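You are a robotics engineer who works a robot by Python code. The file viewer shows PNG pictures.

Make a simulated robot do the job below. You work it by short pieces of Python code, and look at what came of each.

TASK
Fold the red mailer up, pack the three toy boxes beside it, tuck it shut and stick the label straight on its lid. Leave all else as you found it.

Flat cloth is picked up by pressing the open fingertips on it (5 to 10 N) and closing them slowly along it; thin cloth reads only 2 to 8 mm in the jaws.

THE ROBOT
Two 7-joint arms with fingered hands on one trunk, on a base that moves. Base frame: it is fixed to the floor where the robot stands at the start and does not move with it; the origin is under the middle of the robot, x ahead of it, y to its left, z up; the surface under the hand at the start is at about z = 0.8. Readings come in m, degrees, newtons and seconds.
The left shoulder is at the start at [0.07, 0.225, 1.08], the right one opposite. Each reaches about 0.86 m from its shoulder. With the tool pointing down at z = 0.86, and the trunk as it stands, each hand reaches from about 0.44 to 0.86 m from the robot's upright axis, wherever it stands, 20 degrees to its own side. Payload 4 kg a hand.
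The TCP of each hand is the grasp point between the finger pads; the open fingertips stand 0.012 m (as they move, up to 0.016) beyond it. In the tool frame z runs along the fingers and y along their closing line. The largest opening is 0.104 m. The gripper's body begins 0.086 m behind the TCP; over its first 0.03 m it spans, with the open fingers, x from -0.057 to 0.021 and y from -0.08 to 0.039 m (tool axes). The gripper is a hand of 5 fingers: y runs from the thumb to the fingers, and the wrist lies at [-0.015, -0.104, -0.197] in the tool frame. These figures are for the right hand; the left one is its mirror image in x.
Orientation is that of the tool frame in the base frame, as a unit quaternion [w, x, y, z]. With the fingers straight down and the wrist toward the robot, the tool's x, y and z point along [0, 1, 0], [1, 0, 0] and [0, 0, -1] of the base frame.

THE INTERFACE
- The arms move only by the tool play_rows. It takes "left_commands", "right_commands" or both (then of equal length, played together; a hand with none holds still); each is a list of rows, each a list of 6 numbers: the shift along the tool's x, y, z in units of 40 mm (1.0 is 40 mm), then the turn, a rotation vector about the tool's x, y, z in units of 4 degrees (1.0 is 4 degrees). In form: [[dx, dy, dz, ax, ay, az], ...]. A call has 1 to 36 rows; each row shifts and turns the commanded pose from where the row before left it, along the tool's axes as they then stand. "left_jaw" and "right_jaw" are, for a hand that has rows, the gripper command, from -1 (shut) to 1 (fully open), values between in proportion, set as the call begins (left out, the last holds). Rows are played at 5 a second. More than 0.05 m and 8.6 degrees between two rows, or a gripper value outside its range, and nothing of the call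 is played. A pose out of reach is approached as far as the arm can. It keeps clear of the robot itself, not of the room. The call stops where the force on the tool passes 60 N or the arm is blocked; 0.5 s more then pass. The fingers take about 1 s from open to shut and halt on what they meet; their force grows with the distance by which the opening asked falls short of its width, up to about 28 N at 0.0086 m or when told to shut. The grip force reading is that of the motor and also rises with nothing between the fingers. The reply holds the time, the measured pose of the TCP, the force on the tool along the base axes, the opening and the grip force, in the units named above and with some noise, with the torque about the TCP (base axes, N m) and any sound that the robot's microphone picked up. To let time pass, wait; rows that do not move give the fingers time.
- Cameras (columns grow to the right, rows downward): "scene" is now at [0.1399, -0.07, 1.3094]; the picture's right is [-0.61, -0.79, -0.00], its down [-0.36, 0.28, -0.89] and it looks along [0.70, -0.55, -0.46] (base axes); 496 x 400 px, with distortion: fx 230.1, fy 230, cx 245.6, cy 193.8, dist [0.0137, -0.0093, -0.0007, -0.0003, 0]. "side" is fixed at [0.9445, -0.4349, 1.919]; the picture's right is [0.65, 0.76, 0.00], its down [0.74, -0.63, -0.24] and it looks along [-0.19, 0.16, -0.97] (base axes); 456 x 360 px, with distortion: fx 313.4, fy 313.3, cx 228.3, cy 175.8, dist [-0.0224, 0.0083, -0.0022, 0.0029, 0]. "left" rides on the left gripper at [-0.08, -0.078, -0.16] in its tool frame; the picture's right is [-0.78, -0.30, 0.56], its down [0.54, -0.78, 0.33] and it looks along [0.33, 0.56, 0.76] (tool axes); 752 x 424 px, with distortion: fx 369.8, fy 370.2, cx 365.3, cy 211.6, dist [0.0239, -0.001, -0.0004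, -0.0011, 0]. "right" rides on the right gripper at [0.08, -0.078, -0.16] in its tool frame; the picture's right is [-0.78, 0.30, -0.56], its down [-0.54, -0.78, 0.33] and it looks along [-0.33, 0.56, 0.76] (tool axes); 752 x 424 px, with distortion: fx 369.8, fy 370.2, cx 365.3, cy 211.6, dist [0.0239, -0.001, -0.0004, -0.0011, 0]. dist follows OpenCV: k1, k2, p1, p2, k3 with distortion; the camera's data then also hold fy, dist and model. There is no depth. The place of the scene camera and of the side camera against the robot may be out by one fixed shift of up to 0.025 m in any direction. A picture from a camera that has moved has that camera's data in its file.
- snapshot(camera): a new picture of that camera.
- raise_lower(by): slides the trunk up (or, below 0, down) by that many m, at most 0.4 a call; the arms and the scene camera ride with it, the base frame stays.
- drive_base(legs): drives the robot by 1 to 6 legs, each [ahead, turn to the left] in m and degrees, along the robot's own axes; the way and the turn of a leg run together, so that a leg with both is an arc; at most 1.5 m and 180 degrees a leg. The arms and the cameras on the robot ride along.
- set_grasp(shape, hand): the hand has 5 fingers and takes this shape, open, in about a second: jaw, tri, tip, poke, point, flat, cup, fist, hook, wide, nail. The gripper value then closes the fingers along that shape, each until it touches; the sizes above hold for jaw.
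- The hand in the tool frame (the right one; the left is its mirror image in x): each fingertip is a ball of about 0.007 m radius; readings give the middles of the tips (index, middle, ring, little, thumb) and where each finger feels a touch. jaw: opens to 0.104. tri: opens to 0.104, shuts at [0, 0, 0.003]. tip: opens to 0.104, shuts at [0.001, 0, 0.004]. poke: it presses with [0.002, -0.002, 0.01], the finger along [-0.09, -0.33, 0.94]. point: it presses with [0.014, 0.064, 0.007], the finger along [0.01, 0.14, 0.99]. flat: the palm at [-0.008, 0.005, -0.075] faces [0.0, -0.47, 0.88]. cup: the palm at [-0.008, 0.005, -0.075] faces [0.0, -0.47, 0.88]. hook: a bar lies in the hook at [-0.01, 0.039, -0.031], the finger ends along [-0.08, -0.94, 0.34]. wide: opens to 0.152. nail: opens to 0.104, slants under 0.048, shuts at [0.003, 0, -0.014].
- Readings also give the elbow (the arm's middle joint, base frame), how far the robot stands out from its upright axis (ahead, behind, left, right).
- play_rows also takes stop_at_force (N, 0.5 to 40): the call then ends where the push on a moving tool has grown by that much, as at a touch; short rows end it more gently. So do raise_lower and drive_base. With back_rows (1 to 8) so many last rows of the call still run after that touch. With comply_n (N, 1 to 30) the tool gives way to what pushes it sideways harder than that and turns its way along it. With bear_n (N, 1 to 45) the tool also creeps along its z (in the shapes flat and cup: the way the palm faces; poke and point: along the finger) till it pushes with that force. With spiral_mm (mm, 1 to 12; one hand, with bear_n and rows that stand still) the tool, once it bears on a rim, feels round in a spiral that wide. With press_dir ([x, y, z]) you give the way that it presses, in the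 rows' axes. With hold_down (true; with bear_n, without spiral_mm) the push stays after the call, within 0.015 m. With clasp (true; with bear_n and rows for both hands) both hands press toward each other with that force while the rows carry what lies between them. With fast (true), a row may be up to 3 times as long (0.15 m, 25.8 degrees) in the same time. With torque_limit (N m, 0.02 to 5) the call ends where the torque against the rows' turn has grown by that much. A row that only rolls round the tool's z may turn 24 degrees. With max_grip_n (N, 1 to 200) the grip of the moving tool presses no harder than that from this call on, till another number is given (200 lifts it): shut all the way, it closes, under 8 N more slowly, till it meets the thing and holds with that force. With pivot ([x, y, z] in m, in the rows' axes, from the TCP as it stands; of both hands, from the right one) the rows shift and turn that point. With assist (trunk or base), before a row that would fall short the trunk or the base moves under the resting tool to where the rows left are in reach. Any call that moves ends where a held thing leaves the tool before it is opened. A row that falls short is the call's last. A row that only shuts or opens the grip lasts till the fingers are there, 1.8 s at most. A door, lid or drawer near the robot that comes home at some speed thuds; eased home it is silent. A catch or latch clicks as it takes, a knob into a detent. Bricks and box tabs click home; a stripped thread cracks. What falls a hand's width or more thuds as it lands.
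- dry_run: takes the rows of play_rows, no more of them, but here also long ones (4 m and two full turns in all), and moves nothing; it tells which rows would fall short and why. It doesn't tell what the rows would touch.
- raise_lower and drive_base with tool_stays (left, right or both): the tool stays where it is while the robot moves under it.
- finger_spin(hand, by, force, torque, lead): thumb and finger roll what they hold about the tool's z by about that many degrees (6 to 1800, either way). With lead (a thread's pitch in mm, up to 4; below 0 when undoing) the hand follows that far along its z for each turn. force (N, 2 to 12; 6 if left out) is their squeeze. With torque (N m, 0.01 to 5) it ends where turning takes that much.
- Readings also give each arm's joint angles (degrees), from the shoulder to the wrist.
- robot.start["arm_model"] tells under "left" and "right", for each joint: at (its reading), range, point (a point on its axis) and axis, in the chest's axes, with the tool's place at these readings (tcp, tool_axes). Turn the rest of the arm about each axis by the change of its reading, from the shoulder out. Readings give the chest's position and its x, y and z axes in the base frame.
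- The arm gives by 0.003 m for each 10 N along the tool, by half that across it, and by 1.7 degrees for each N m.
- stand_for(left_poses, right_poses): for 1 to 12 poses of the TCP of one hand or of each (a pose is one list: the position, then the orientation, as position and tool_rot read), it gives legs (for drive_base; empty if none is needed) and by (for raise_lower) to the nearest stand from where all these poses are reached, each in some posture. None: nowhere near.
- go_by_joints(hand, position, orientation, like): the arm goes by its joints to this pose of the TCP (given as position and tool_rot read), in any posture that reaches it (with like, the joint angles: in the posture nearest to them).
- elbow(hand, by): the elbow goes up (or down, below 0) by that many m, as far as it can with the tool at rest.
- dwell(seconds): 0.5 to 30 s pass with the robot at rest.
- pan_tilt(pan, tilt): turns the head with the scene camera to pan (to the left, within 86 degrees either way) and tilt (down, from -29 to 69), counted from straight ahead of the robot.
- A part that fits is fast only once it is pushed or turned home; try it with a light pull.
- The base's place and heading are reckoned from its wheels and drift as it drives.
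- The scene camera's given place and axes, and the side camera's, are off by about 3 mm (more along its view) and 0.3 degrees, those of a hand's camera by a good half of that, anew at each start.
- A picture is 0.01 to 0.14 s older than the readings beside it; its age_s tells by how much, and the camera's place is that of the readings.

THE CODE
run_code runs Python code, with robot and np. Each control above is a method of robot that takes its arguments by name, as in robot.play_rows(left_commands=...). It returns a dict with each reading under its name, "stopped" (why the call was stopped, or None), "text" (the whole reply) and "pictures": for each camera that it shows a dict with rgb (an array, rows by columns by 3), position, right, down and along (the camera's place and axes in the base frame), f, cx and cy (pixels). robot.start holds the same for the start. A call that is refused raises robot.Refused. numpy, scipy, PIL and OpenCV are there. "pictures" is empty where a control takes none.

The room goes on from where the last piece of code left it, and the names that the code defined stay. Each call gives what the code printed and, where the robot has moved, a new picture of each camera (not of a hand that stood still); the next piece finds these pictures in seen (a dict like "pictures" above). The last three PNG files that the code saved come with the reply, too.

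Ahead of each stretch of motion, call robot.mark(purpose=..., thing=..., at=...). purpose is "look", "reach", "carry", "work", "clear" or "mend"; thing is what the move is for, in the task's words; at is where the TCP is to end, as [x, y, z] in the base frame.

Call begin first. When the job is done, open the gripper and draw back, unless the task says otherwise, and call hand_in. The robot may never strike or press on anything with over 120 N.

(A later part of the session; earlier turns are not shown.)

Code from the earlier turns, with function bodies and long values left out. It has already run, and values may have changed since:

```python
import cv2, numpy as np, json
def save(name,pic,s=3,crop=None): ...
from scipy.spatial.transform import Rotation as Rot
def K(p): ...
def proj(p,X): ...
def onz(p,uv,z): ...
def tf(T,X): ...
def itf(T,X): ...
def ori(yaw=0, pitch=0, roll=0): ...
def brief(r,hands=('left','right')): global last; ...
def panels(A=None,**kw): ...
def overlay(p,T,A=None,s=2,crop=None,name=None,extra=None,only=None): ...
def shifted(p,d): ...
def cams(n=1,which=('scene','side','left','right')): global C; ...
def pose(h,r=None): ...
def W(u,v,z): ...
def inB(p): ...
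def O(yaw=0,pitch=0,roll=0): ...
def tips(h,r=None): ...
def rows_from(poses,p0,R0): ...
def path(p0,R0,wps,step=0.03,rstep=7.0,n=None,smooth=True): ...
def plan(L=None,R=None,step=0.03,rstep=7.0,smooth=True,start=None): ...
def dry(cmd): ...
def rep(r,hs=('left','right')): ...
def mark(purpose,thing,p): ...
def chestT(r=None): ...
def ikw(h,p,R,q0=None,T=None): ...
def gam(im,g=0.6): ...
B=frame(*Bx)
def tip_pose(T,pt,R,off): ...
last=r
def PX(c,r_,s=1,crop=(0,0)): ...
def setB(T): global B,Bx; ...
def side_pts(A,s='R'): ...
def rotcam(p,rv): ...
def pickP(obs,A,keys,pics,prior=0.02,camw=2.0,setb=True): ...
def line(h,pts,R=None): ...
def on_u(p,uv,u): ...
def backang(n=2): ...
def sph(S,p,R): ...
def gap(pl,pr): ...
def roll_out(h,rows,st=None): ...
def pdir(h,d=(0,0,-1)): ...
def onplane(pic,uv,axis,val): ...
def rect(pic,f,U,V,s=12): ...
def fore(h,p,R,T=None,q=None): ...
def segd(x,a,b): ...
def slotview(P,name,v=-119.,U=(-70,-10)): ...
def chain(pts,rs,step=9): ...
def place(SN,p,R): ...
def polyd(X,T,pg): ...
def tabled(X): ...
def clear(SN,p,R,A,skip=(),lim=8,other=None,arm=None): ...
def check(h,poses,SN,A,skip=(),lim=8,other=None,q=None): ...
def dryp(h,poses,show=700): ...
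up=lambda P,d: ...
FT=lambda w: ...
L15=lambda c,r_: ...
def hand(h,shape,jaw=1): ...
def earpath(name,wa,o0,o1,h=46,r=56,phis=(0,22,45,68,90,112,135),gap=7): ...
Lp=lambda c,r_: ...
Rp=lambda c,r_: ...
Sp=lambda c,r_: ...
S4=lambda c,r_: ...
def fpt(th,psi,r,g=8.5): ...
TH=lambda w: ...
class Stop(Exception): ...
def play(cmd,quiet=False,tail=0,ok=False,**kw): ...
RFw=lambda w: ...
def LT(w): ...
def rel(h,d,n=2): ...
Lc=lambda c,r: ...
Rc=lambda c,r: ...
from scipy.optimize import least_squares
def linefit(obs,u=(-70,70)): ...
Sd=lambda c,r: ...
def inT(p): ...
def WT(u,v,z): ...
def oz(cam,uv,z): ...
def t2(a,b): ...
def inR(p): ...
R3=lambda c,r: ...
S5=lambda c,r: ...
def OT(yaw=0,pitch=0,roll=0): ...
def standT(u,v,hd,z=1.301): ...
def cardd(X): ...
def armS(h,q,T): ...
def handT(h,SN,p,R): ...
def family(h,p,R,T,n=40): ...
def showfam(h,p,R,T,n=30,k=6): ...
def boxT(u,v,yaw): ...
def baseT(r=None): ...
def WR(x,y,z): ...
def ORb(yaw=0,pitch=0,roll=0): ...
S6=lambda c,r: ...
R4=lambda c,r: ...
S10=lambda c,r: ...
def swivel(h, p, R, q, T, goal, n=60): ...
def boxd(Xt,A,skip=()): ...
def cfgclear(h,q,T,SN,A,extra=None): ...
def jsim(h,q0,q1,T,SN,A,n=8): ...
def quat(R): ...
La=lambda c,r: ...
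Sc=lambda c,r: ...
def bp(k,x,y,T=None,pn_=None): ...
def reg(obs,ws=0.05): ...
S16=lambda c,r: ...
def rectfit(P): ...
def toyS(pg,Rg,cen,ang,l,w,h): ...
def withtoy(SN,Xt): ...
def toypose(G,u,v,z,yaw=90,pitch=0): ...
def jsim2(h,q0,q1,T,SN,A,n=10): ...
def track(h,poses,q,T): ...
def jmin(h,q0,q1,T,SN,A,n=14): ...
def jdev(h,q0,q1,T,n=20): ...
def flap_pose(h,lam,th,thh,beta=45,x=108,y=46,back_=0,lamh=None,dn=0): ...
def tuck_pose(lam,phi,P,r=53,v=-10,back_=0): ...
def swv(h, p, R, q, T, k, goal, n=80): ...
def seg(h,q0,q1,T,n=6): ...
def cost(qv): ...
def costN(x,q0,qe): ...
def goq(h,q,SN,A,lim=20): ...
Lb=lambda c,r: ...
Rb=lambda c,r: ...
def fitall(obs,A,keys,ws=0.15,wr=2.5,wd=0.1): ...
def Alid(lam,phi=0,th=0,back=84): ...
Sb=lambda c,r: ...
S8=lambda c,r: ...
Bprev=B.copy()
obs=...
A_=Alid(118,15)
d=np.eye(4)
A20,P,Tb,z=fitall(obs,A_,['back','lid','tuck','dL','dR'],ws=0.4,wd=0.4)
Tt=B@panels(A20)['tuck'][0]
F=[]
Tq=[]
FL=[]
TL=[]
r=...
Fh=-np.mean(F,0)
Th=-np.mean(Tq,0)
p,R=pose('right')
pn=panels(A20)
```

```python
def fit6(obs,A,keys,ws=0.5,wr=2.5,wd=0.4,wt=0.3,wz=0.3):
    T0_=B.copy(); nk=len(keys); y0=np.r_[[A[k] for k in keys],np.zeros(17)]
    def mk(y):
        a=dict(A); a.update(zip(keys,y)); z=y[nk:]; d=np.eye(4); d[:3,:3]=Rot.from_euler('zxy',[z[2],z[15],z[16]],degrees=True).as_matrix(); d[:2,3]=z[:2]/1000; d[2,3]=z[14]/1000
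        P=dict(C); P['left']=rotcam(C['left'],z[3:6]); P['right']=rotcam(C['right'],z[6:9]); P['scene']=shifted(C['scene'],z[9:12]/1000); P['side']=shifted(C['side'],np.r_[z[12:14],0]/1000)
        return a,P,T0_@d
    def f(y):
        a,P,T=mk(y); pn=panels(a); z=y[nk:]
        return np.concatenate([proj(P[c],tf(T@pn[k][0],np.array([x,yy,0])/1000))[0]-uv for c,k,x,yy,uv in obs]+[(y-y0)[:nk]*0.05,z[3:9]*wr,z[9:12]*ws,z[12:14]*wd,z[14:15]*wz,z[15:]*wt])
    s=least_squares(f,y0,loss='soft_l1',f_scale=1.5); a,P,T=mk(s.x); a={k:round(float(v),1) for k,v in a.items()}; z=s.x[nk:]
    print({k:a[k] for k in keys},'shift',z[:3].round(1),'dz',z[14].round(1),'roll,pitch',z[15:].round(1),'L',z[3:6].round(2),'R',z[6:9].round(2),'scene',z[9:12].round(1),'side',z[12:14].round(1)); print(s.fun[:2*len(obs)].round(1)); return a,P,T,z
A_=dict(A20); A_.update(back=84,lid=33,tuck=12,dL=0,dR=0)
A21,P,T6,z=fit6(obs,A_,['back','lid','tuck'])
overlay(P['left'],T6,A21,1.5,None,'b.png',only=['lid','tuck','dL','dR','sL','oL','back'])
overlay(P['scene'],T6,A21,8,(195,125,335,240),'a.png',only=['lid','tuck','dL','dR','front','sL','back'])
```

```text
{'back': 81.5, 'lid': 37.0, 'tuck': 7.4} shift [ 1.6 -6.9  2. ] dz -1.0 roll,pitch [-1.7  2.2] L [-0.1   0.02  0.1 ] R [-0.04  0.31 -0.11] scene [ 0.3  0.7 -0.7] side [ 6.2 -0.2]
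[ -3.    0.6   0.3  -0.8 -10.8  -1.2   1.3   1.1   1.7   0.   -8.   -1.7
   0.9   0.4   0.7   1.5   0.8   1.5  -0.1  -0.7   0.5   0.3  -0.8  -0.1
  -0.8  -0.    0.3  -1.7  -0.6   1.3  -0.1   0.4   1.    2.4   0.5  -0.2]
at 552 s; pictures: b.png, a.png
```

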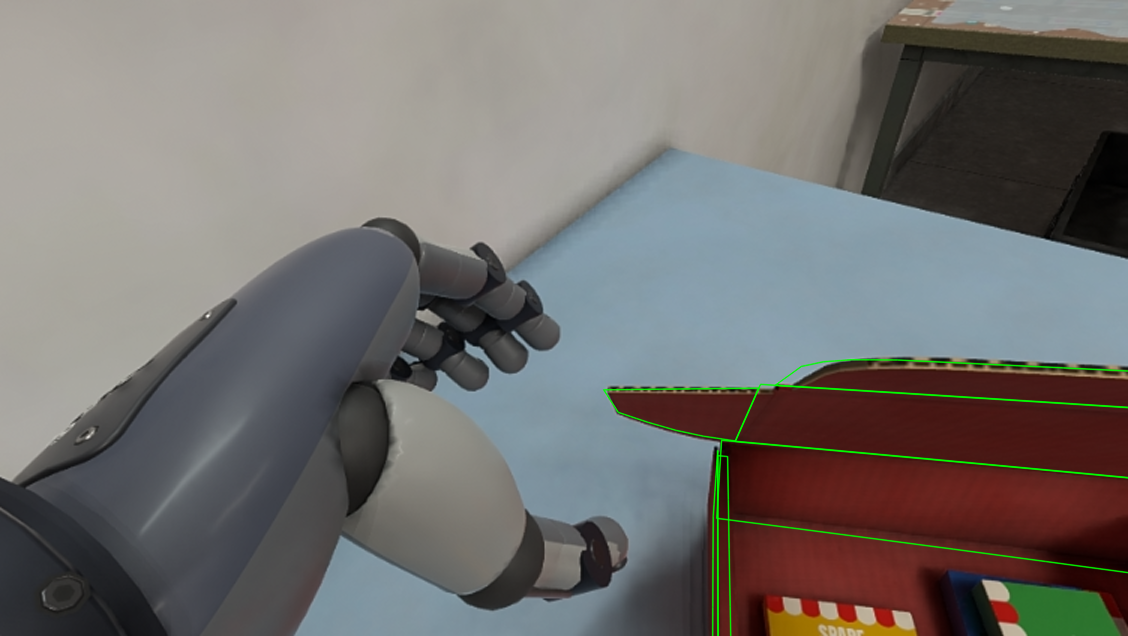

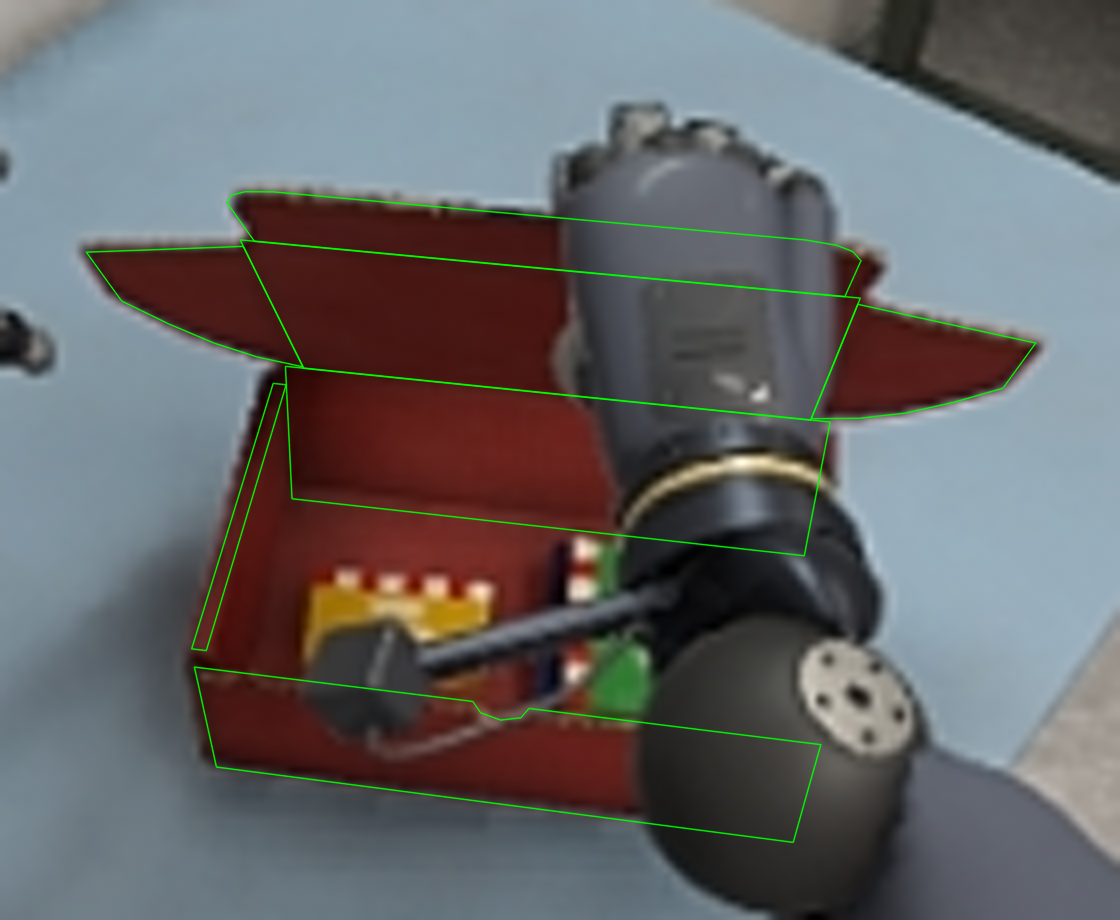

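```python
A21,P,T6,z=fit6(obs+[('scene','lid',155.5,-114.5,S8(872,297)),('left','back',0,116,Lb(357,578))],A_,['back','lid','tuck','dL','dR'],wt=0.6)
for k,uv in (('outer far',Lb(321,450)),('outer near',Lb(330,820)),('inner far',Lb(347,455)),('inner near',Lb(360,820))): print(k,inB(onz(C['left'],uv,0.801+0.083)))
for k,uv in (('outer far',S8(264,378)),('outer near',S8(192,655)),('inner far',S8(286,385)),('inner near',S8(215,652))): print(k,inB(onz(C['scene'],uv,0.801+0.083)))
print((np.linalg.inv(B)@T6).round(3))
save('a.png',gam(C['left']['rgb'],0.5),8,(450,280,530,424))
```

```text
{'back': 80.7, 'lid': 36.6, 'tuck': 7.0, 'dL': 0.6, 'dR': -2.0} shift [ 3.5 -7.3  1.8] dz -2.6 roll,pitch [-1.7  0.3] L [ 0.08 -0.09  0.  ] R [-0.26  0.36 -0.  ] scene [ 0.4  1.1 -1. ] side [ 5.7 -0.1]
[-2.3  1.1  1.4 -1.1 -9.9 -1.5  2.9  0.4  2.4 -0.1 -8.  -1.6  1.3  0.4
  0.4  1.2  1.2  1.5  0.1  0.1  0.6  0.3 -0.5 -0.9 -0.7 -0.1 -0.  -1.5
 -0.6  1.3  0.1  0.8  1.1  2.4  0.6 -0.6 -1.3  0.2 -2.8  0.8]
outer far [ 73.5 125.3  83. ]
outer near [-31.7 119.3  83. ]
inner far [ 73.  117.5  83. ]
inner near [-30.2 112.4  83. ]
outer far [ 71.2 124.8  83. ]
outer near [-80.6 115.6  83. ]
inner far [ 69.  114.1  83. ]
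inner near [-77.4 107.   83. ]
[[ 1.    -0.031  0.005  0.003]
 [ 0.031  0.999  0.03  -0.007]
 [-0.006 -0.03   1.    -0.003]
 [ 0.     0.     0.     1.   ]]
at 552 s; pictures: a.png
```

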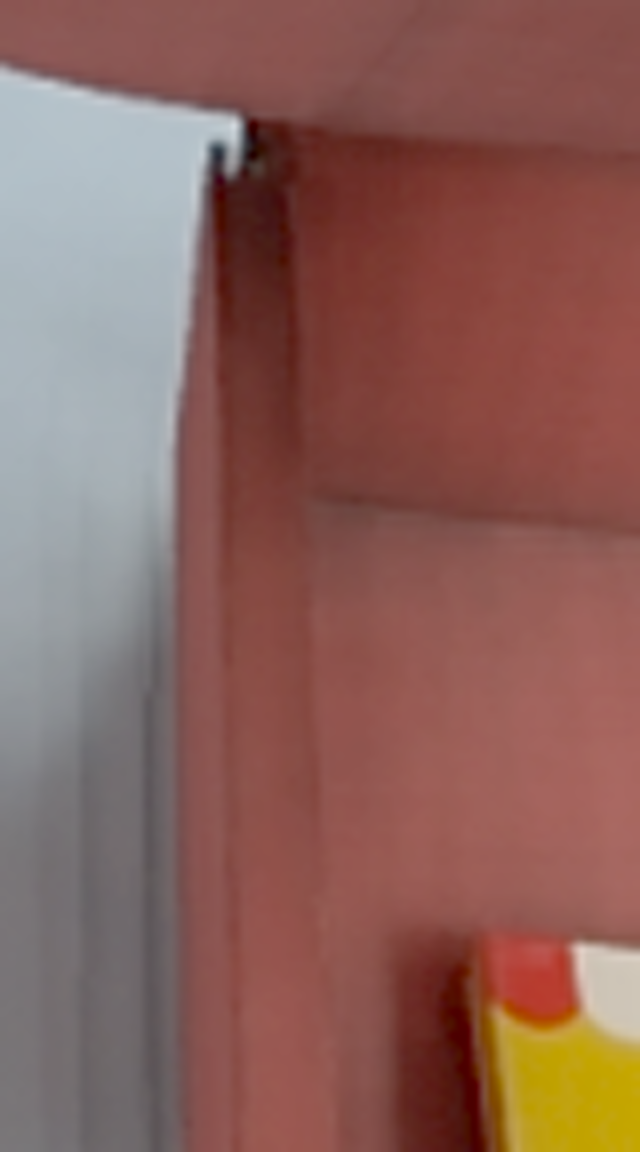

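```python
d=np.eye(4); d[:3,:3]=Rot.from_euler('z',3.1,degrees=True).as_matrix(); d[:2,3]=[0.0035,-0.0064]; setB(B@d)
A21=Alid(117.5,7,0,83)
def angs(R):
    M=B[:3,:3].T@R; f=lambda x:Rot.from_matrix(ori(*x).T@M).as_rotvec(); return least_squares(f,[np.degrees(np.arctan2(M[1,1],M[0,1])),0,0]).x.round(1)
for h in('left','right'): print(h,inB(pose(h)[0]),angs(pose(h)[1]))
SNs=hand('left','jaw',-1); Ro=place(hand('right','jaw',-1),*pose('right'))
oH=ori(22,14,-30); off=np.array([-0.003,-0.0015,0.0037])
pH,RH=tip_pose(B,(-22,122,98),oH,off)
print([ (inB(pH+RH@np.array(t))).round(1) for t in ([-0.0064,0.003,0.0041],[0.011,0.0,0.002],[0.0274,0.003,0],[0,-0.0062,0.003])])
p,R=pose('left'); wps=[(W(-32,150,160),RH),(pH,RH)]
ps=path(p,R,wps,0.03,7); d=dry({'left_commands':rows_from(ps,p,R)})
q=np.array(last['left_joint angles']); T0=chestT()
for p_,R_ in ps:
    q,e1,e2=ikw('left',p_,R_,q); print(q.round().astype(int),cfgclear('left',q,T0,SNs,A21),'|',clear(SNs,p_,R_,A21,(),15,Ro))
for k in np.linspace(0,1,5):
    pr=tuck_pose(103-11*k,108*k,30+56*k,v=-18); print(k,clear(hand('right','jaw',-1),*pr,Alid(103-11*k,108*k),('tuck',),30,place(SNs,pH-[0,0,0.008],RH)))
```

```text
left [-21.6 189.2 235.8] [ 19.4  15.3 -30.6]
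right [-11.1 -16.1 262.1] [12.1 54.9 -0.4]
[array([-16.9, 121.3, 100.3]), array([-26. , 134.6,  92.7]), array([-29.5, 149.9,  86.9]), array([-27.3, 122.4,  96.1])]
dry 6 : every row is in reach
left fingertips at the last pose, as now bent (base frame): [[0.71, -0.347, 0.909], [0.716, -0.334, 0.9], [0.724, -0.32, 0.894], [0.732, -0.303, 0.899], [0.641, -0.315, 0.891]]
[ 16  13 -14 111   8 -65  47] tcp [ 73. 244. 214.] elb [-74. 671. 198.] box 42/idx card 68/upper | 
[ 15  16 -20 110   6 -62  54] tcp [ 61. 240. 192.] elb [-67. 684. 199.] box 40/idx card 63/upper | 
[ 15  17 -24 108   3 -60  59] tcp [ 51. 236. 169.] elb [-65. 690. 200.] box 39/idx card 61/upper | 
[ 14  17 -27 105   0 -56  63] tcp [ 43. 231. 147.] elb [-65. 693. 199.] box 36/idx card 61/upper | 
[ 14  17 -30 101  -3 -53  66] tcp [ 37. 223. 123.] elb [-66. 692. 199.] box 31/thumb card 62/upper | 
[ 15  16 -32  97  -6 -49  69] tcp [ 32. 214. 100.] elb [-68. 687. 199.] box 7/thumb card 62/fore | efL/thumb:13 oL/thumb:8 sL/thumb:7 iL/thumb:7
0.0 
0.25 
0.5 other/cam:3
0.75 other/cam:6
1.0
at 552 s; pictures: scene, side
```

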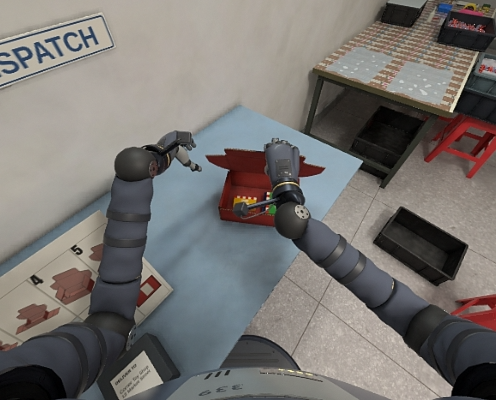

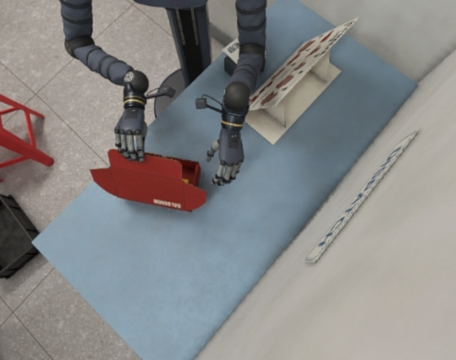

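```python
offm=np.array([0.011,0.0,0.002])
for o in ((10,14,-40),(5,10,-42),(0,14,-35)):
    pH,RH=tip_pose(B,(-22,122.5,98),ori(*o),offm)
    print(o,[ (inB(pH+RH@np.array(t))).round(1) for t in ([-0.0064,0.003,0.0041],[0.011,0.0,0.002],[0.0274,0.003,0],[0,-0.0062,0.003])])
    p,R=pose('left'); ps=path(p,R,[(W(-32,150,165),RH),(pH,RH)],0.03,7); q=np.array(last['left_joint angles'])
    for p_,R_ in ps: q,e1,e2=ikw('left',p_,R_,q)
    print(q.round().astype(int),cfgclear('left',q,T0,SNs,A21),'|',clear(SNs,p_,R_,A21,(),15,Ro))
    print([clear(hand('right','jaw',-1),*tuck_pose(103-11*k,108*k,30+56*k,v=-18),Alid(103-11*k,108*k),('tuck',),60,place(SNs,pH-[0,0,0.008],RH)).split('other')[-1] for k in np.linspace(0,1,5)])
```

```text
(10, 14, -40) [array([-16.2, 109.1, 108.2]), array([-22. , 122.5,  98. ]), array([-22.1, 137. ,  89.5]), array([-25.9, 111.6, 103.2])]
[ 15  19 -28  93  22 -36  49] tcp [ 23. 207. 107.] elb [-56. 699. 203.] box 7/ring card 31/fore | oL/ring:7 sL/ring:7 iL/mid:9
['lid/thumb:44', '/cam:58', '/cam:24', '/cam:30', '/cam:54']
(5, 10, -42) [array([-17.5, 108.9, 108.5]), array([-22. , 122.5,  98. ]), array([-20.6, 136.5,  88.9]), array([-27.1, 112.5, 103.8])]
[ 19  22 -28  89  42 -37  35] tcp [ 23. 208. 107.] elb [-32. 694. 215.] box 6/ring card 12/fore | oL/ring:6 sL/ring:6 iL/mid:8
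['lid/thumb:44', 'lid/mid:45', '/cam:45', '/cam:53', 'front/palm:58 lid/mid:40']
(0, 14, -35) [array([-18.6, 107.5, 106.9]), array([-22. , 122.5,  98. ]), array([-19.6, 137.5,  90.8]), array([-27.8, 112.1, 102.3])]
[ 19  22 -30  91  36 -38  33] tcp [ 22. 208. 106.] elb [-31. 693. 216.] box 8/ring card 18/fore | oL/ring:8 sL/ring:8 iL/mid:9
['lid/thumb:44', 'lid/mid:45', '/cam:29', '/cam:36', 'front/palm:58 lid/mid:40']
at 552 s; pictures: none, as the robot has not moved
```

```python
pH,RH=tip_pose(B,(-40,122.5,99),ori(12,16,-38),offm)
print([clear(hand('right','jaw',-1),*tuck_pose(103-11*k,108*k,30+56*k,v=-18),Alid(103-11*k,108*k),('tuck',),60,place(SNs,pH-[0,0,0.008],RH)).split('other')[-1] for k in np.linspace(0,1,5)])
mark('mend','red mailer (hold it still)',pH-[0,0,0.009])
r=play(plan(L=[(W(-42,145,160),RH)]),left_jaw=-1,max_grip_n=10); s_=cfgclear('left',r['left_joint angles'],chestT(),SNs,A21); print(s_)
assert float(s_.split('card ')[1].split('/')[0])>35
r=play(plan(L=[(pH,RH)],step=0.022)); print(cfgclear('left',r['left_joint angles'],chestT(),SNs,A21)); print([inB(x) for x in tips('left')])
cams(3)
overlay(C['left'],B,A21,1.5,None,'b.png',only=['lid','tuck','dL','sL','oL','front'])
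```

```text
['lid/thumb:44', '/cam:54', '/cam:9', '/cam:16', '/cam:39']
t 553.2 stopped: None base [0.1754, 0.0042, -41.8] chest z 1.3046
  > right_touch: [[0.0073, 0.0025, 0.0025], [-0.0102, 0.0, 0.0007], [-0.0275, -0.0016, -0.0023], [-0.0425, 0.0002, -0.0133], [0.0, -0.0011, 0.0041]]
  > left joints allow a turn about the tool's z of: [30.0, -40.0]
  > stops so far: 1, the hardest at 64 N
  left tcp [-43.7 144.4 159.9] F [-0.1 -0.6  0.8] w 0.032 g 0.1 idx [-21.3 145.9 165.8] thumb [-64.8 133.1 153. ] q [  8  13 -13 106  20 -49  39] elb [-513.  261.  185.]
tcp [ 37. 242. 161.] elb [-102.  704.  186.] box 48/idx card 56/fore
t 554.7 stopped: None base [0.1754, 0.0042, -41.8] chest z 1.304
  > right_touch: [[0.0084, 0.0017, 0.0029], [-0.0095, 0.0006, 0.0012], [-0.0255, -0.0018, -0.002], [-0.0422, -0.0008, -0.0136], [0.0003, -0.0025, 0.0049]]
  > left joints allow a turn about the tool's z of: [320.0, -30.0]
  > stops so far: 1, the hardest at 64 N
  left tcp [-38.  116.5 108.1] F [0.2 1.2 0.3] w 0.0 g 9.8 idx [-31.7 110.  109.9] thumb [-40.5 113.8 105.1] q [  7  12 -20  99  14 -40  45] elb [-514.  256.  182.]
tcp [ 15. 224. 108.] elb [-107.  704.  184.] box 10/mid card 53/fore
[array([-31.7, 110. , 109.9]), array([-37. , 124.9,  99.7]), array([-39.5, 139.7,  91.3]), array([-45.1, 157.3,  91.2]), array([-40.5, 113.8, 105.1])]
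at 555 s; pictures: scene, left, side, b.png
```

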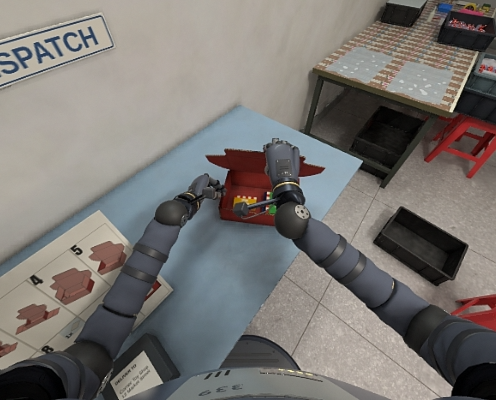

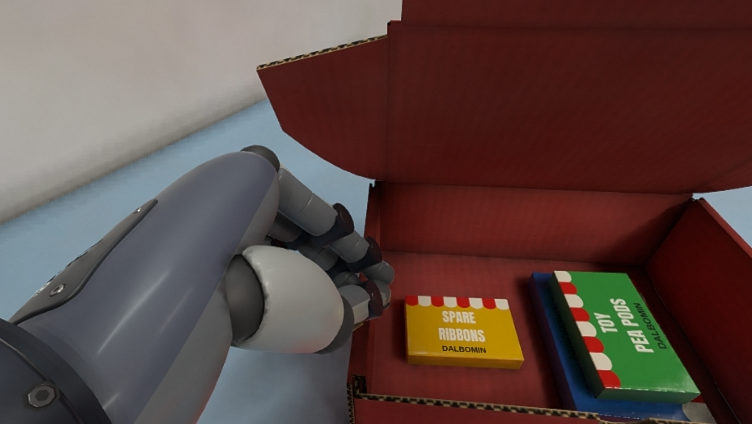

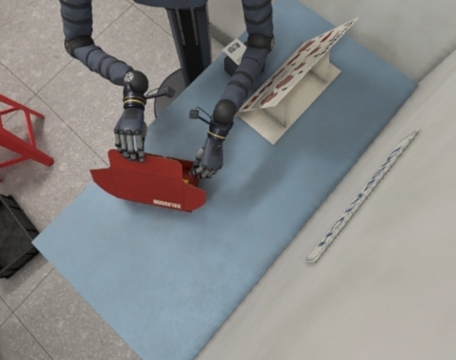

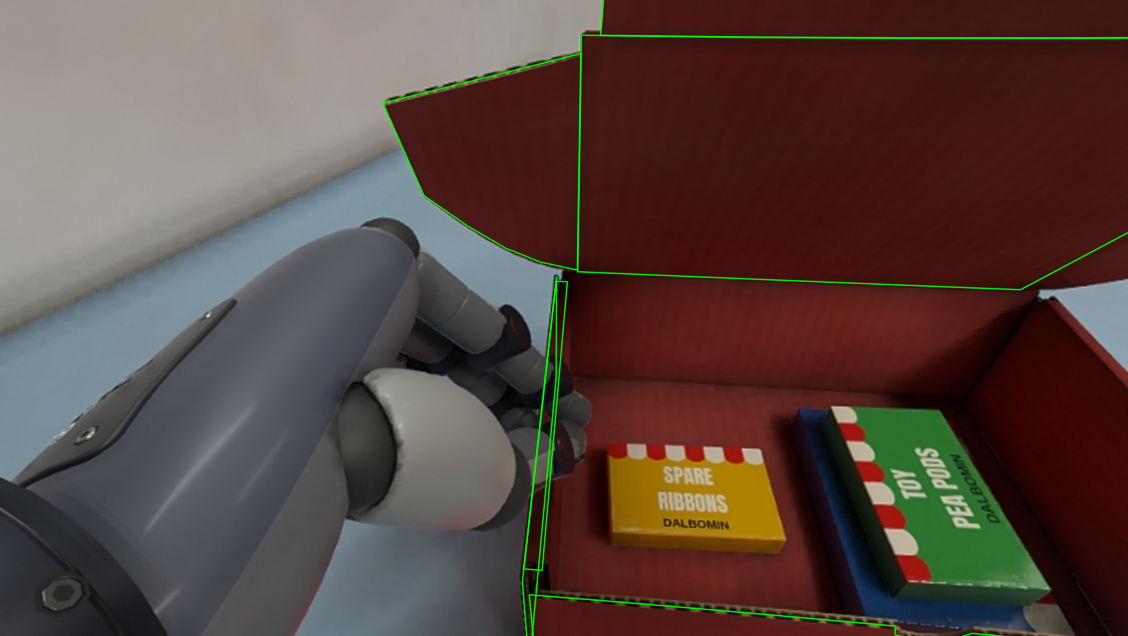

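```python
r=play(rel('left',(0,-2,-9),2),ok=True,stop_at_force=4)
r=play({'left_commands':[[0]*6]*4},bear_n=14,press_dir=pdir('left'),hold_down=True)
def tuck_pose2(lam,phi,P,gam_=10,r=53,v=-17):
    T=panels(Alid(lam,phi,0,83))['tuck'][0]; R=ori(0,P,0)@Rot.from_euler('y',gam_,degrees=True).as_matrix(); pt=tf(T,np.array([r,v,0])/1000)-R[:,2]*0.003
    return tf(B,pt),B[:3,:3]@R
sch=[(15,110,62),(27,103,68),(42,98,73),(60,95,78),(80,93,82),(100,92,85),(112,92,87)]
Lo=place(SNs,*pose('left'))
fold=[tuck_pose2(l,f,P_) for f,l,P_ in sch]
for (f,l,P_),x in zip(sch,fold):
    X,r_,N=place(hand('right','jaw',-1),*x); print(inB(x[0]),'wr',X[N=='wrist'].round(),clear(hand('right','jaw',-1),*x,Alid(l,f),('tuck',),30,Lo))
print(inB(pose('right')[0]),angs(fold[0][1]))
d=dry(plan(R=fold,step=0.01,rstep=4))
```

```text
t 555.8 stopped: None base [0.1754, 0.0042, -41.8] chest z 1.304
  > right_touch: [[0.0091, 0.0025, 0.0032], [-0.0101, -0.0006, 0.0013], [-0.0268, -0.0021, -0.0022], [-0.0412, -0.001, -0.0134], [0.0002, -0.0032, 0.0034]]
  > left joints allow a turn about the tool's z of: [320.0, -30.0]
  > stops so far: 1, the hardest at 64 N
  left tcp [-37.2 113.5  97.6] F [-0.3 -0.1  0.5] w 0.0 g 10.2 idx [-30.3 107.5  98. ] thumb [-40.6 110.8  95.5] q [  7  12 -20  97  14 -38  44] elb [-512.  254.  184.]
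t 557.5 stopped: None base [0.1754, 0.0041, -41.8] chest z 1.3041
  > left_mean force: [0.76, -0.16, 9.84]
  > left_still pressing with: 14
  > left_touch: [-, [0.0127, -0.0018, 0.0081], -, -, -]
  > right_mean force: [0.23, -0.37, 0.02]
  > right_touch: [[0.008, 0.0015, 0.0031], [-0.0098, -0.0004, -0.0005], [-0.0258, -0.0017, -0.0015], [-0.0405, -0.0009, -0.0147], [-0.0005, -0.0026, 0.0043]]
  > left joints allow a turn about the tool's z of: [320.0, -30.0]
  > stops so far: 1, the hardest at 64 N
  left tcp [-37.3 113.7  95.8] F [ 0.3  0.1 13.3] w 0.0 g 9.9 idx [-33.2 108.5  97. ] thumb [-40.8 110.9  91.6] q [  7  12 -20  96  14 -36  44] elb [-517.  253.  185.]
[  2.4 -17.5 269.8] wr [[-215.  -67.  268.]] 
[ 16.8 -17.5 272.1] wr [[-200.  -67.  247.]] 
[ 23.5 -17.5 267.8] wr [[-190.  -67.  224.]] 
[ 24.1 -17.5 256.8] wr [[-185.  -67.  195.]] 
[ 24.9 -17.5 241.1] wr [[-179.  -67.  165.]] 
[ 28.4 -17.5 223.6] wr [[-171.  -67.  137.]] 
[ 31.8 -17.5 212.9] wr [[-165.  -67.  119.]] 
[-12.2 -16.4 261.3] [-0.  0.  0.]
dry 11 : every row is in reach
right fingertips at the last pose, as now bent (base frame): [[0.612, -0.46, 1.02], [0.599, -0.472, 1.019], [0.587, -0.483, 1.017], [0.567, -0.486, 1.018], [0.607, -0.463, 1.006]]
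at 558 s; pictures: scene, left, side
```

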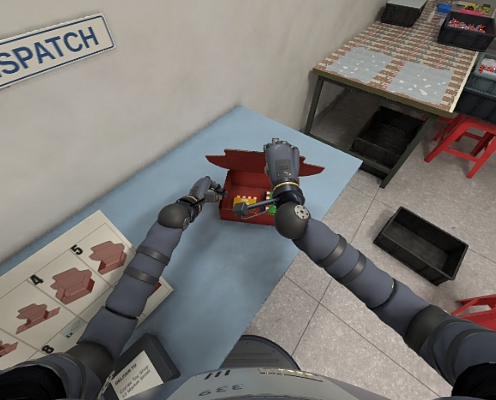

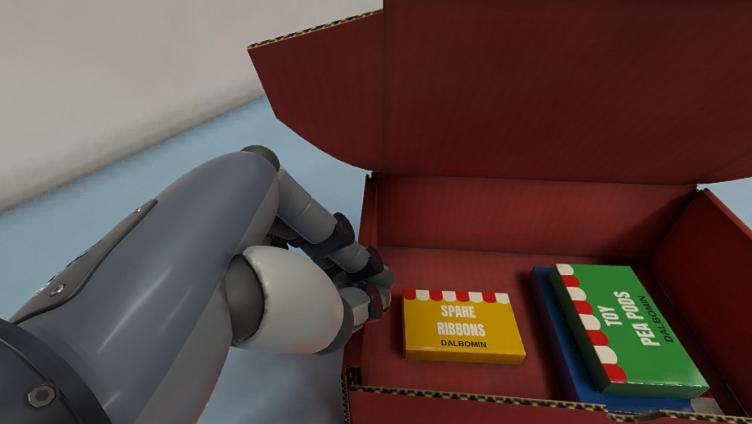

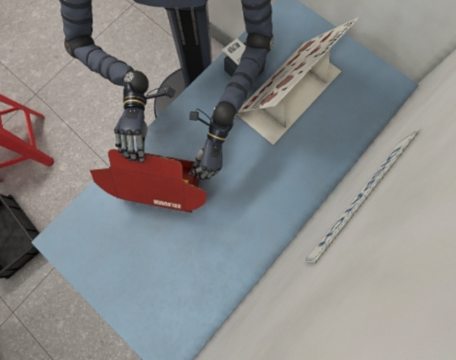

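```python
mark('work','tuck flap of the lid',fold[-1][0])
r=play(plan(R=fold[:4],step=0.01,rstep=4),ok=True,stop_at_force=13,max_grip_n=22); rep(r,('left',))
cams(3)
overlay(C['left'],B,Alid(95,60,0,83),1.5,None,'b.png',only=['lid','tuck','dL','dR','sL','back'])
overlay(C['right'],B,Alid(95,60,0,83),1.5,None,'a.png',only=['lid','tuck','dL','dR','front'])
```

```text
t 560.4 stopped: None base [0.1754, 0.0042, -41.8] chest z 1.3045
  > left_still pressing with: 14
  > left_touch: [-, [0.014, -0.0007, 0.0094], -, -, -]
  > right_touch: [[0.0084, 0.0004, 0.0022], [-0.0097, -0.0008, 0.0007], [-0.0265, -0.0011, -0.0015], [-0.0418, 0.0016, -0.0134], [-0.0001, -0.0032, 0.0046]]
  > right joints allow a turn about the tool's z of: [60.0, -310.0]
  > stops so far: 1, the hardest at 64 N
  right tcp [ 21.8 -16.3 262.1] F [-3.   1.3  4.8] w 0.0 g 21.4 idx [ 25.3  -9.2 265.3] thumb [ 23.3 -16.  253. ] q [ 20  16 -50  90 -96 -51 112] elb [-361. -319.  207.]
t 560.4 stopped: None base [0.1754, 0.0042, -41.8] chest z 1.3045
  > left_still pressing with: 14
  > left_touch: [-, [0.014, -0.0007, 0.0094], -, -, -]
  > right_touch: [[0.0084, 0.0004, 0.0022], [-0.0097, -0.0008, 0.0007], [-0.0265, -0.0011, -0.0015], [-0.0418, 0.0016, -0.0134], [-0.0001, -0.0032, 0.0046]]
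  > right joints allow a turn about the tool's z of: [60.0, -310.0]
  > stops so far: 1, the hardest at 64 N
  left tcp [-35.9 112.   97.7] F [ 2.4 -1.1 13.7] w 0.0 g 10.4 idx [-32.3 106.1  99.3] thumb [-40.3 109.8  94.8] q [  7  12 -20  96  14 -36  44] elb [-514.  253.  180.]
at 562 s; pictures: scene, right, side, b.png, a.png
```

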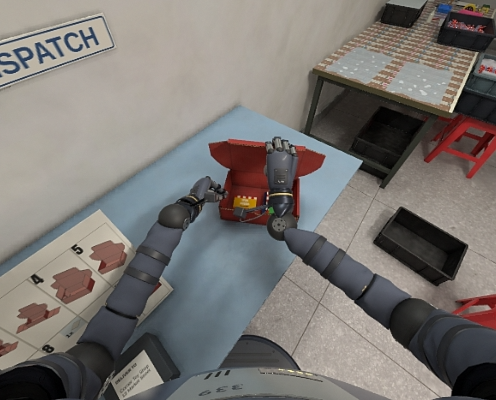

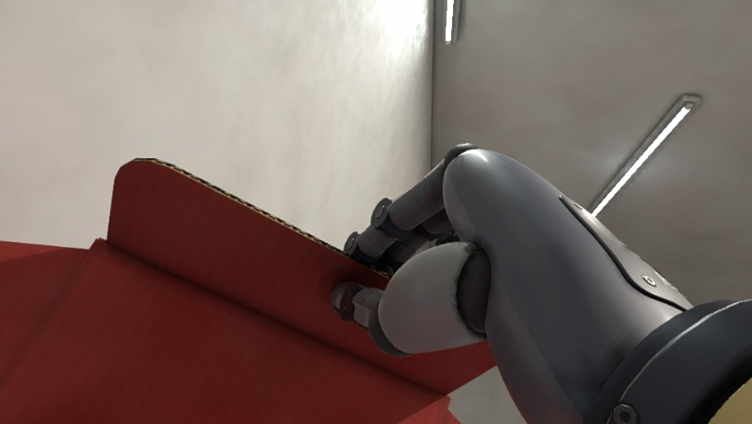

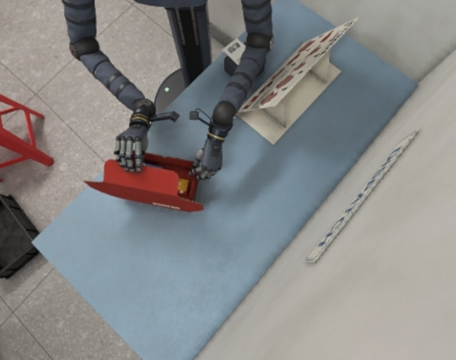

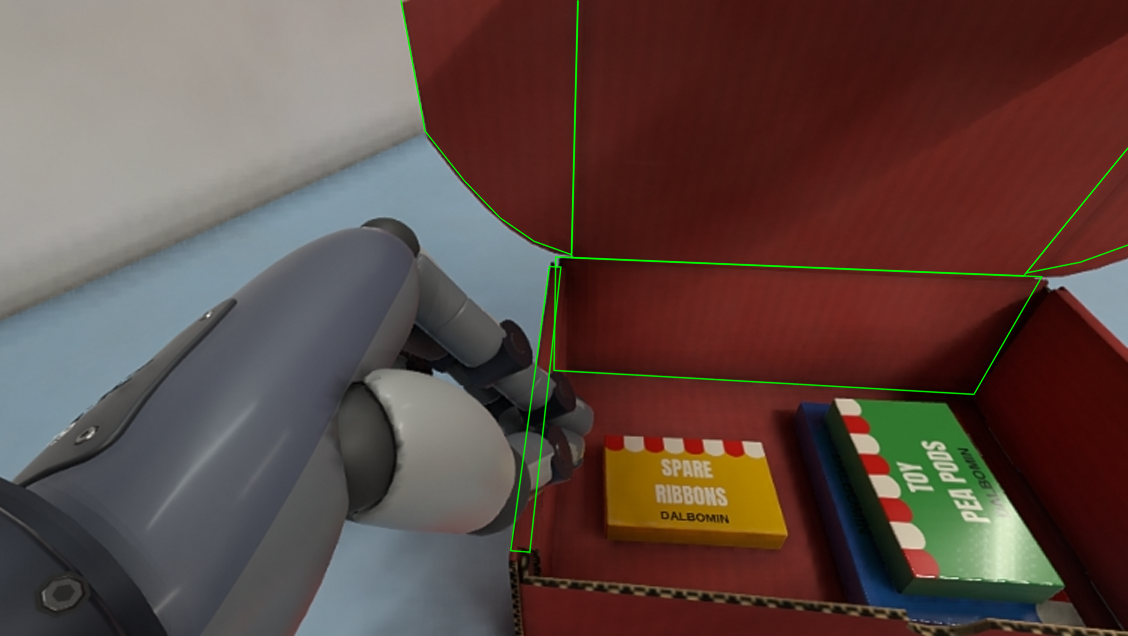

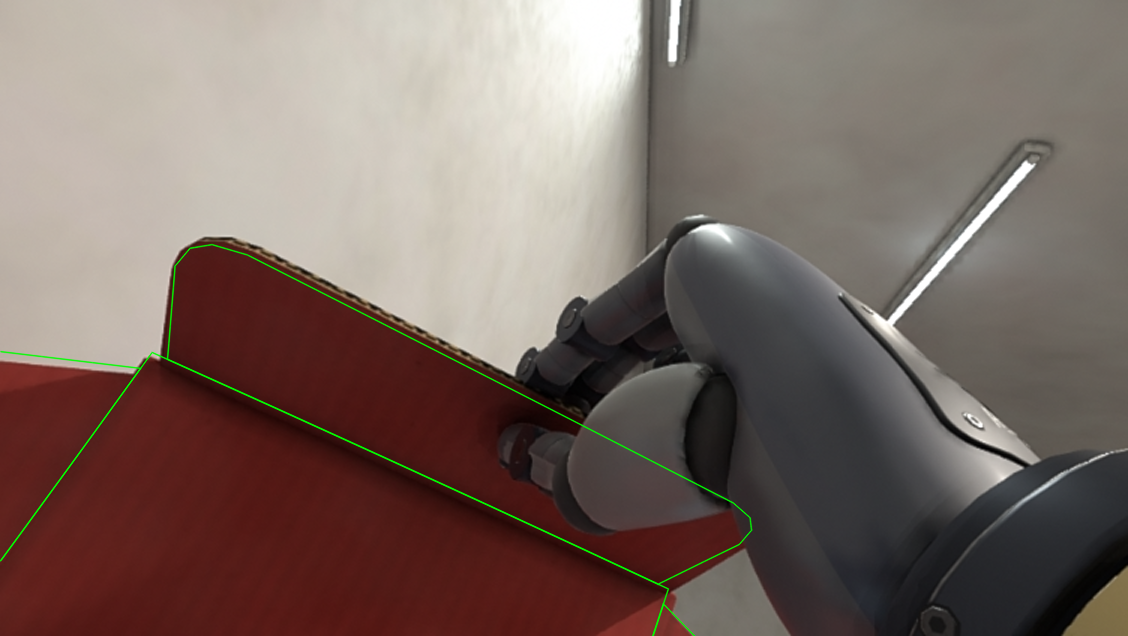

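```python
print(last['right_wrist_torque'])
r=play(plan(R=fold[4:],step=0.01,rstep=4),ok=True,stop_at_force=13,max_grip_n=14); rep(r,('left',)); print(r['right_wrist_torque'])
cams(4)
overlay(C['left'],B,Alid(92,112,0,83),1.5,None,'b.png',only=['lid','tuck','dL','dR','sL','back'])
overlay(C['right'],B,Alid(92,112,0,83),1.5,None,'a.png',only=['lid','tuck','dL','dR','front'])
```

```text
[-0.11, 0.3, 0.05]
t 564.1 stopped: None base [0.1754, 0.0042, -41.8] chest z 1.3043
  > left_still pressing with: 14
  > left_touch: [-, [0.0127, -0.0006, 0.0089], -, -, -]
  > right_touch: [[0.0051, -0.0002, 0.0052], [-0.0129, 0.0032, 0.0083], [-0.0285, 0.0016, 0.0034], -, [0.0008, -0.0057, -0.0032]]
  > right joints allow a turn about the tool's z of: [70.0, -130.0]
  > stops so far: 1, the hardest at 64 N
  right tcp [ 33.2 -14.7 216.8] F [-2.4  3.   7.9] w 0.0003 g 14.0 idx [ 35.1  -9.7 220.6] thumb [ 36.2 -14.4 208.1] q [  25   13  -57   70 -112  -65  132] elb [-341. -296.  214.]
t 564.1 stopped: None base [0.1754, 0.0042, -41.8] chest z 1.3043
  > left_still pressing with: 14
  > left_touch: [-, [0.0127, -0.0006, 0.0089], -, -, -]
  > right_touch: [[0.0051, -0.0002, 0.0052], [-0.0129, 0.0032, 0.0083], [-0.0285, 0.0016, 0.0034], -, [0.0008, -0.0057, -0.0032]]
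  > right joints allow a turn about the tool's z of: [70.0, -130.0]
  > stops so far: 1, the hardest at 64 N
  left tcp [-38.5 112.5  96.9] F [ 1.2 -0.6 13.2] w 0.0 g 9.8 idx [-33.4 106.6  97.7] thumb [-40.8 110.4  93.1] q [  7  12 -20  96  14 -36  44] elb [-512.  255.  182.]
[-0.29, -0.04, -0.13]
at 574 s; pictures: scene, right, side, b.png, a.png
```

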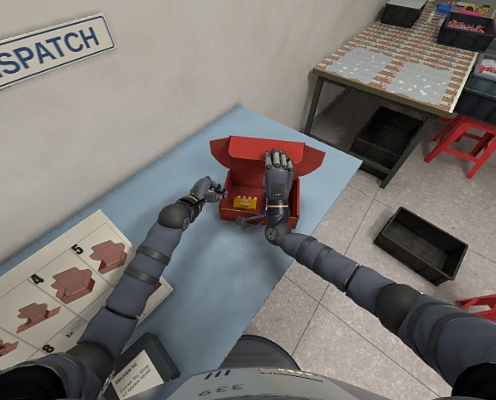

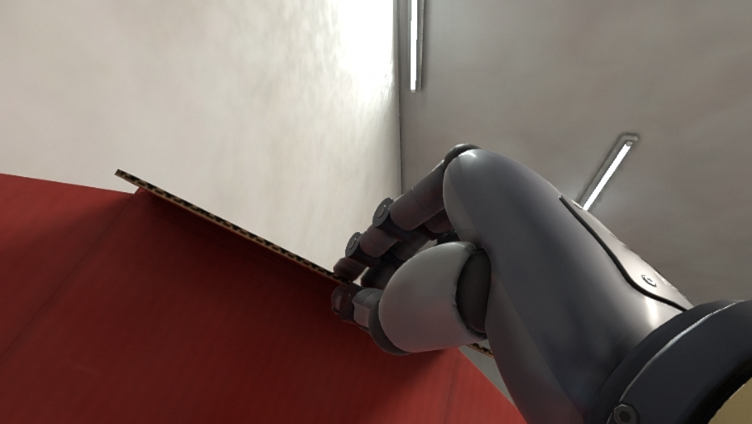

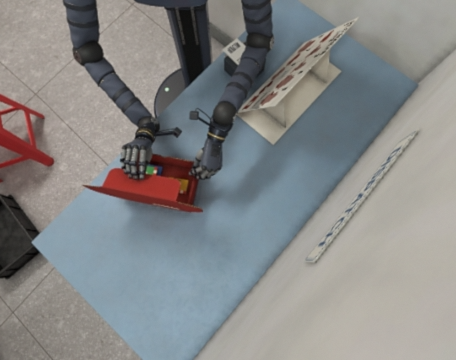

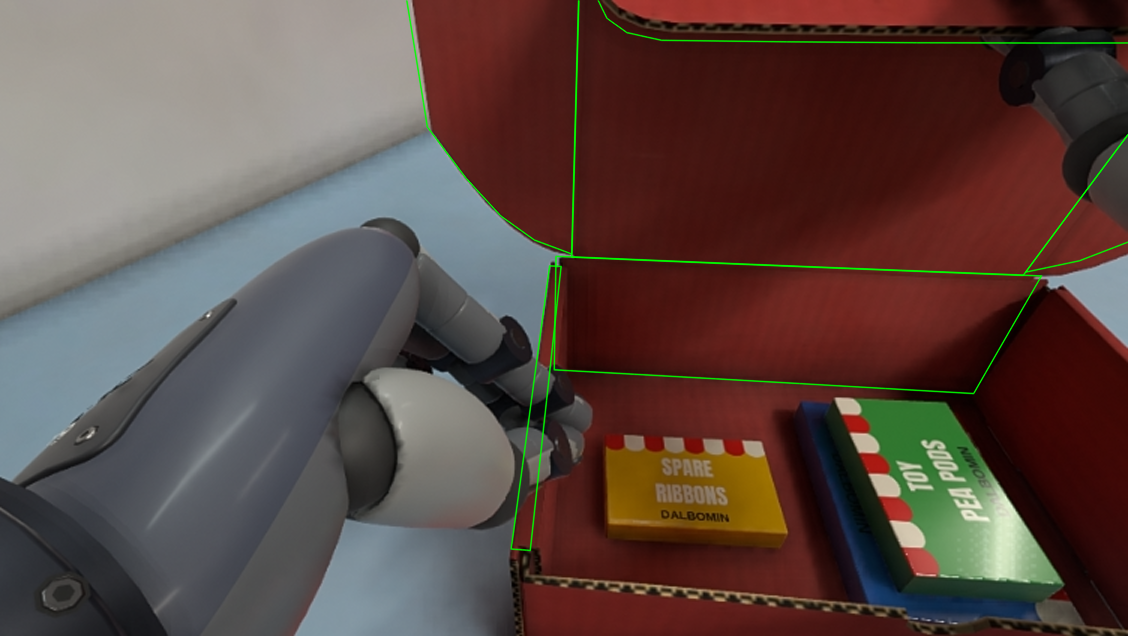

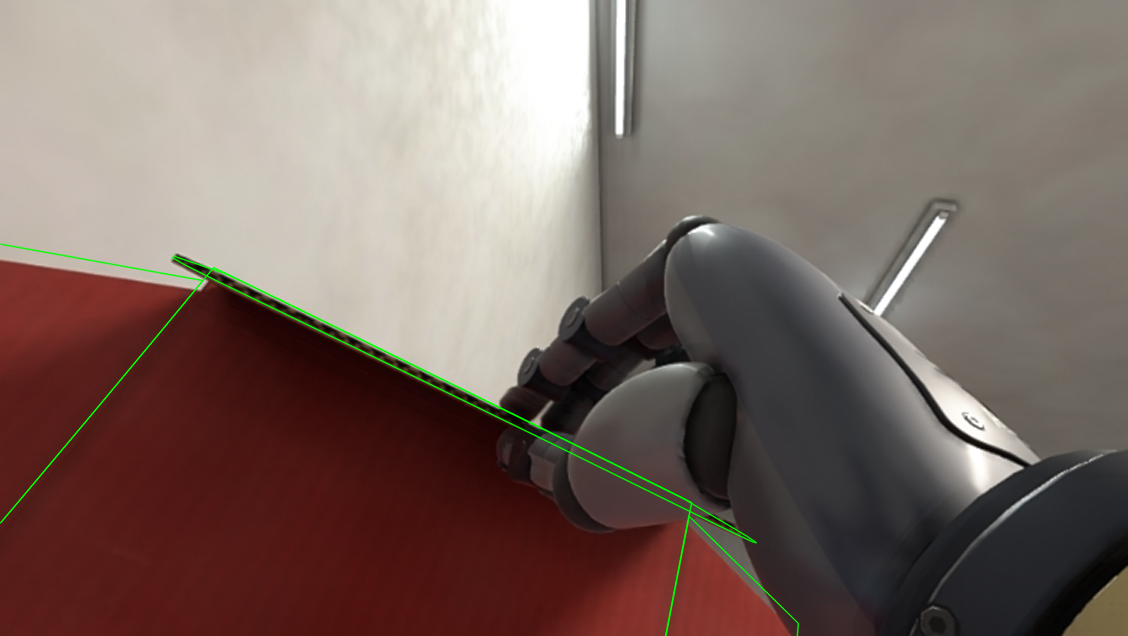

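```python
Arel=Alid(99,64,0,83)
ppL=flap_pose('left',99,0,16,60,back_=55); ppR=flap_pose('right',99,0,16,60,back_=55)
pr,Rr=pose('right'); pl_,Rl=pose('left')
wR=[(W(18,-17,243),tuck_pose2(95,80,80)[1]),(W(-30,-35,272),O(0,68,8)),(W(-35,-135,275),O(-10,38,22)),(ppR[0]+[0,0,0.012]-B[:3,0]*0.02,ppR[1]),ppR]
wL=[(pl_+[0,0,0.045]+B[:3,1]*0.01,Rl),(W(-35,165,205),O(14,15,-35)),(ppL[0]+[0,0,0.012]-B[:3,0]*0.02,ppL[1]),ppL]
cmd=plan(L=wL,R=wR,step=0.03,rstep=7.5); d=dry(cmd); n=len(cmd['left_commands'])
psL=path(pl_,Rl,wL,0.03,7.5,n); psR=path(pr,Rr,wR,0.03,7.5,n)
SL=hand('left','jaw',-0.1); SR=hand('right','jaw',-0.1); q=np.array(last['left_joint angles']); T0=chestT()
for a,b in zip(psL,psR):
    q,e1,e2=ikw('left',*a,q)
    print(inB(a[0]).round(),clear(SL,*a,Arel,(),12,place(SR,*b)),'card',cfgclear('left',q,T0,SL,Arel).split('card')[1],'|',inB(b[0]).round(),clear(SR,*b,Arel,(),12))
```

```text
dry 13 : every row is in reach
left fingertips at the last pose, as now bent (base frame): [[0.776, -0.357, 1.023], [0.785, -0.344, 1.016], [0.796, -0.333, 1.009], [0.807, -0.318, 1.011], [0.774, -0.348, 1.02]]
right fingertips at the last pose, as now bent (base frame): [[0.494, -0.595, 1.026], [0.482, -0.604, 1.018], [0.468, -0.61, 1.012], [0.449, -0.614, 1.015], [0.484, -0.585, 1.022]]
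[-39. 115. 115.]  card  53/fore | [ 20. -16. 240.] 
[-39. 119. 132.]  card  53/fore | [  0. -21. 257.] 
[-39. 125. 148.]  card  54/fore | [-23. -29. 270.] 
[-40. 134. 164.]  card  51/upper | [-36. -44. 273.] 
[-40. 145. 180.]  card  42/upper | [-44. -68. 274.] 
[-39. 156. 194.]  card  34/upper | [-47. -94. 274.] 
[-34. 166. 206.]  card  27/upper | [ -44. -118.  275.] 
[-24. 173. 217.]  card  18/upper | [ -35. -135.  275.] 
[-10. 178. 229.]  card  11/upper | [ -21. -146.  273.] 
[  7. 183. 238.]  card  6/upper | [  -4. -160.  267.] 
[ 24. 187. 245.]  card  4/upper | [  14. -174.  258.] 
[ 39. 189. 245.]  card  4/upper | [  32. -186.  248.] 
[ 55. 188. 234.]  card  6/upper | [  55. -188.  234.]
at 576 s; pictures: scene, side
```

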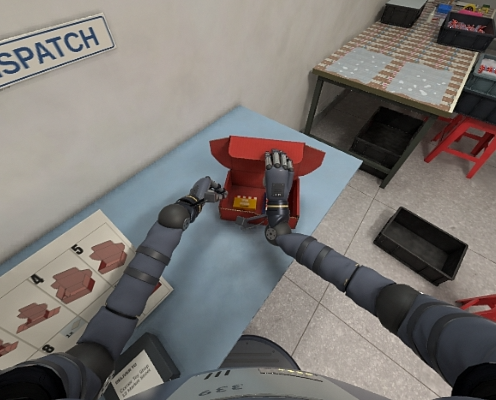

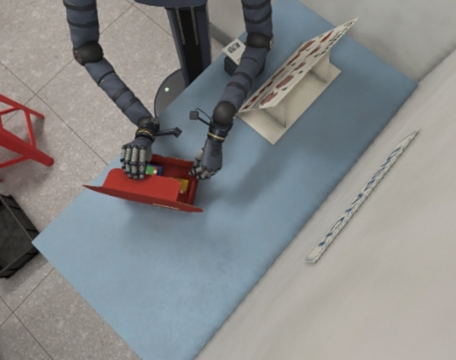

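```python
mark('reach','dust flaps of the lid',ppR[0])
cR=plan(R=wR,step=0.03,rstep=7.5)['right_commands']; n=len(cR)
cL=rows_from(path(pl_,Rl,[(pl_+[0,0,0.045]+B[:3,1]*0.01,Rl),(W(-36,160,200),O(16,15,-33))],n=n-5),pl_,Rl)
cmd={'left_commands':[[0]*6]*5+cL,'right_commands':cR}
r=play(cmd,left_jaw=-0.1,right_jaw=-0.1); print(cfgclear('left',r['left_joint angles'],chestT(),SL,Arel))
cams(6)
overlay(C['left'],B,Arel,1.5,None,'b.png',only=['lid','tuck','dL','dR','sL','back'])
overlay(C['right'],B,Arel,1.5,None,'a.png',only=['lid','tuck','dL','dR','sR','back'])
overlay(C['scene'],B,Arel,8,(195,125,335,240),'c.png',only=['lid','tuck','dL','dR','front','sL','sR','back'])
```

```text
t 581.1 stopped: None base [0.1754, 0.0042, -41.8] chest z 1.3054
  > left joints allow a turn about the tool's z of: [50.0, -60.0]
  > right joints allow a turn about the tool's z of: [80.0, -200.0]
  > stops so far: 1, the hardest at 64 N
  left tcp [-31.5 161.8 188.1] F [ 0.  -0.1  0.2] w 0.0472 g 0.0 idx [ -0.9 167.7 194.5] thumb [-59.  147.6 179.3] q [ 14  15 -16 109  14 -60  47] elb [-486.  279.  199.]
  right tcp [  57.9 -191.7  223.1] F [-0.4 -0.3  0.8] w 0.0459 g 0.0 idx [  88.7 -193.1  227.2] thumb [  29.4 -181.9  215.7] q [ 22  28 -12 104  24 -65  52] elb [-345. -390.  237.]
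tcp [ 58. 240. 190.] elb [-71. 687. 198.] box 62/idx card 65/fore
at 581 s; pictures: scene, right, left, side, b.png, a.png, c.png
```

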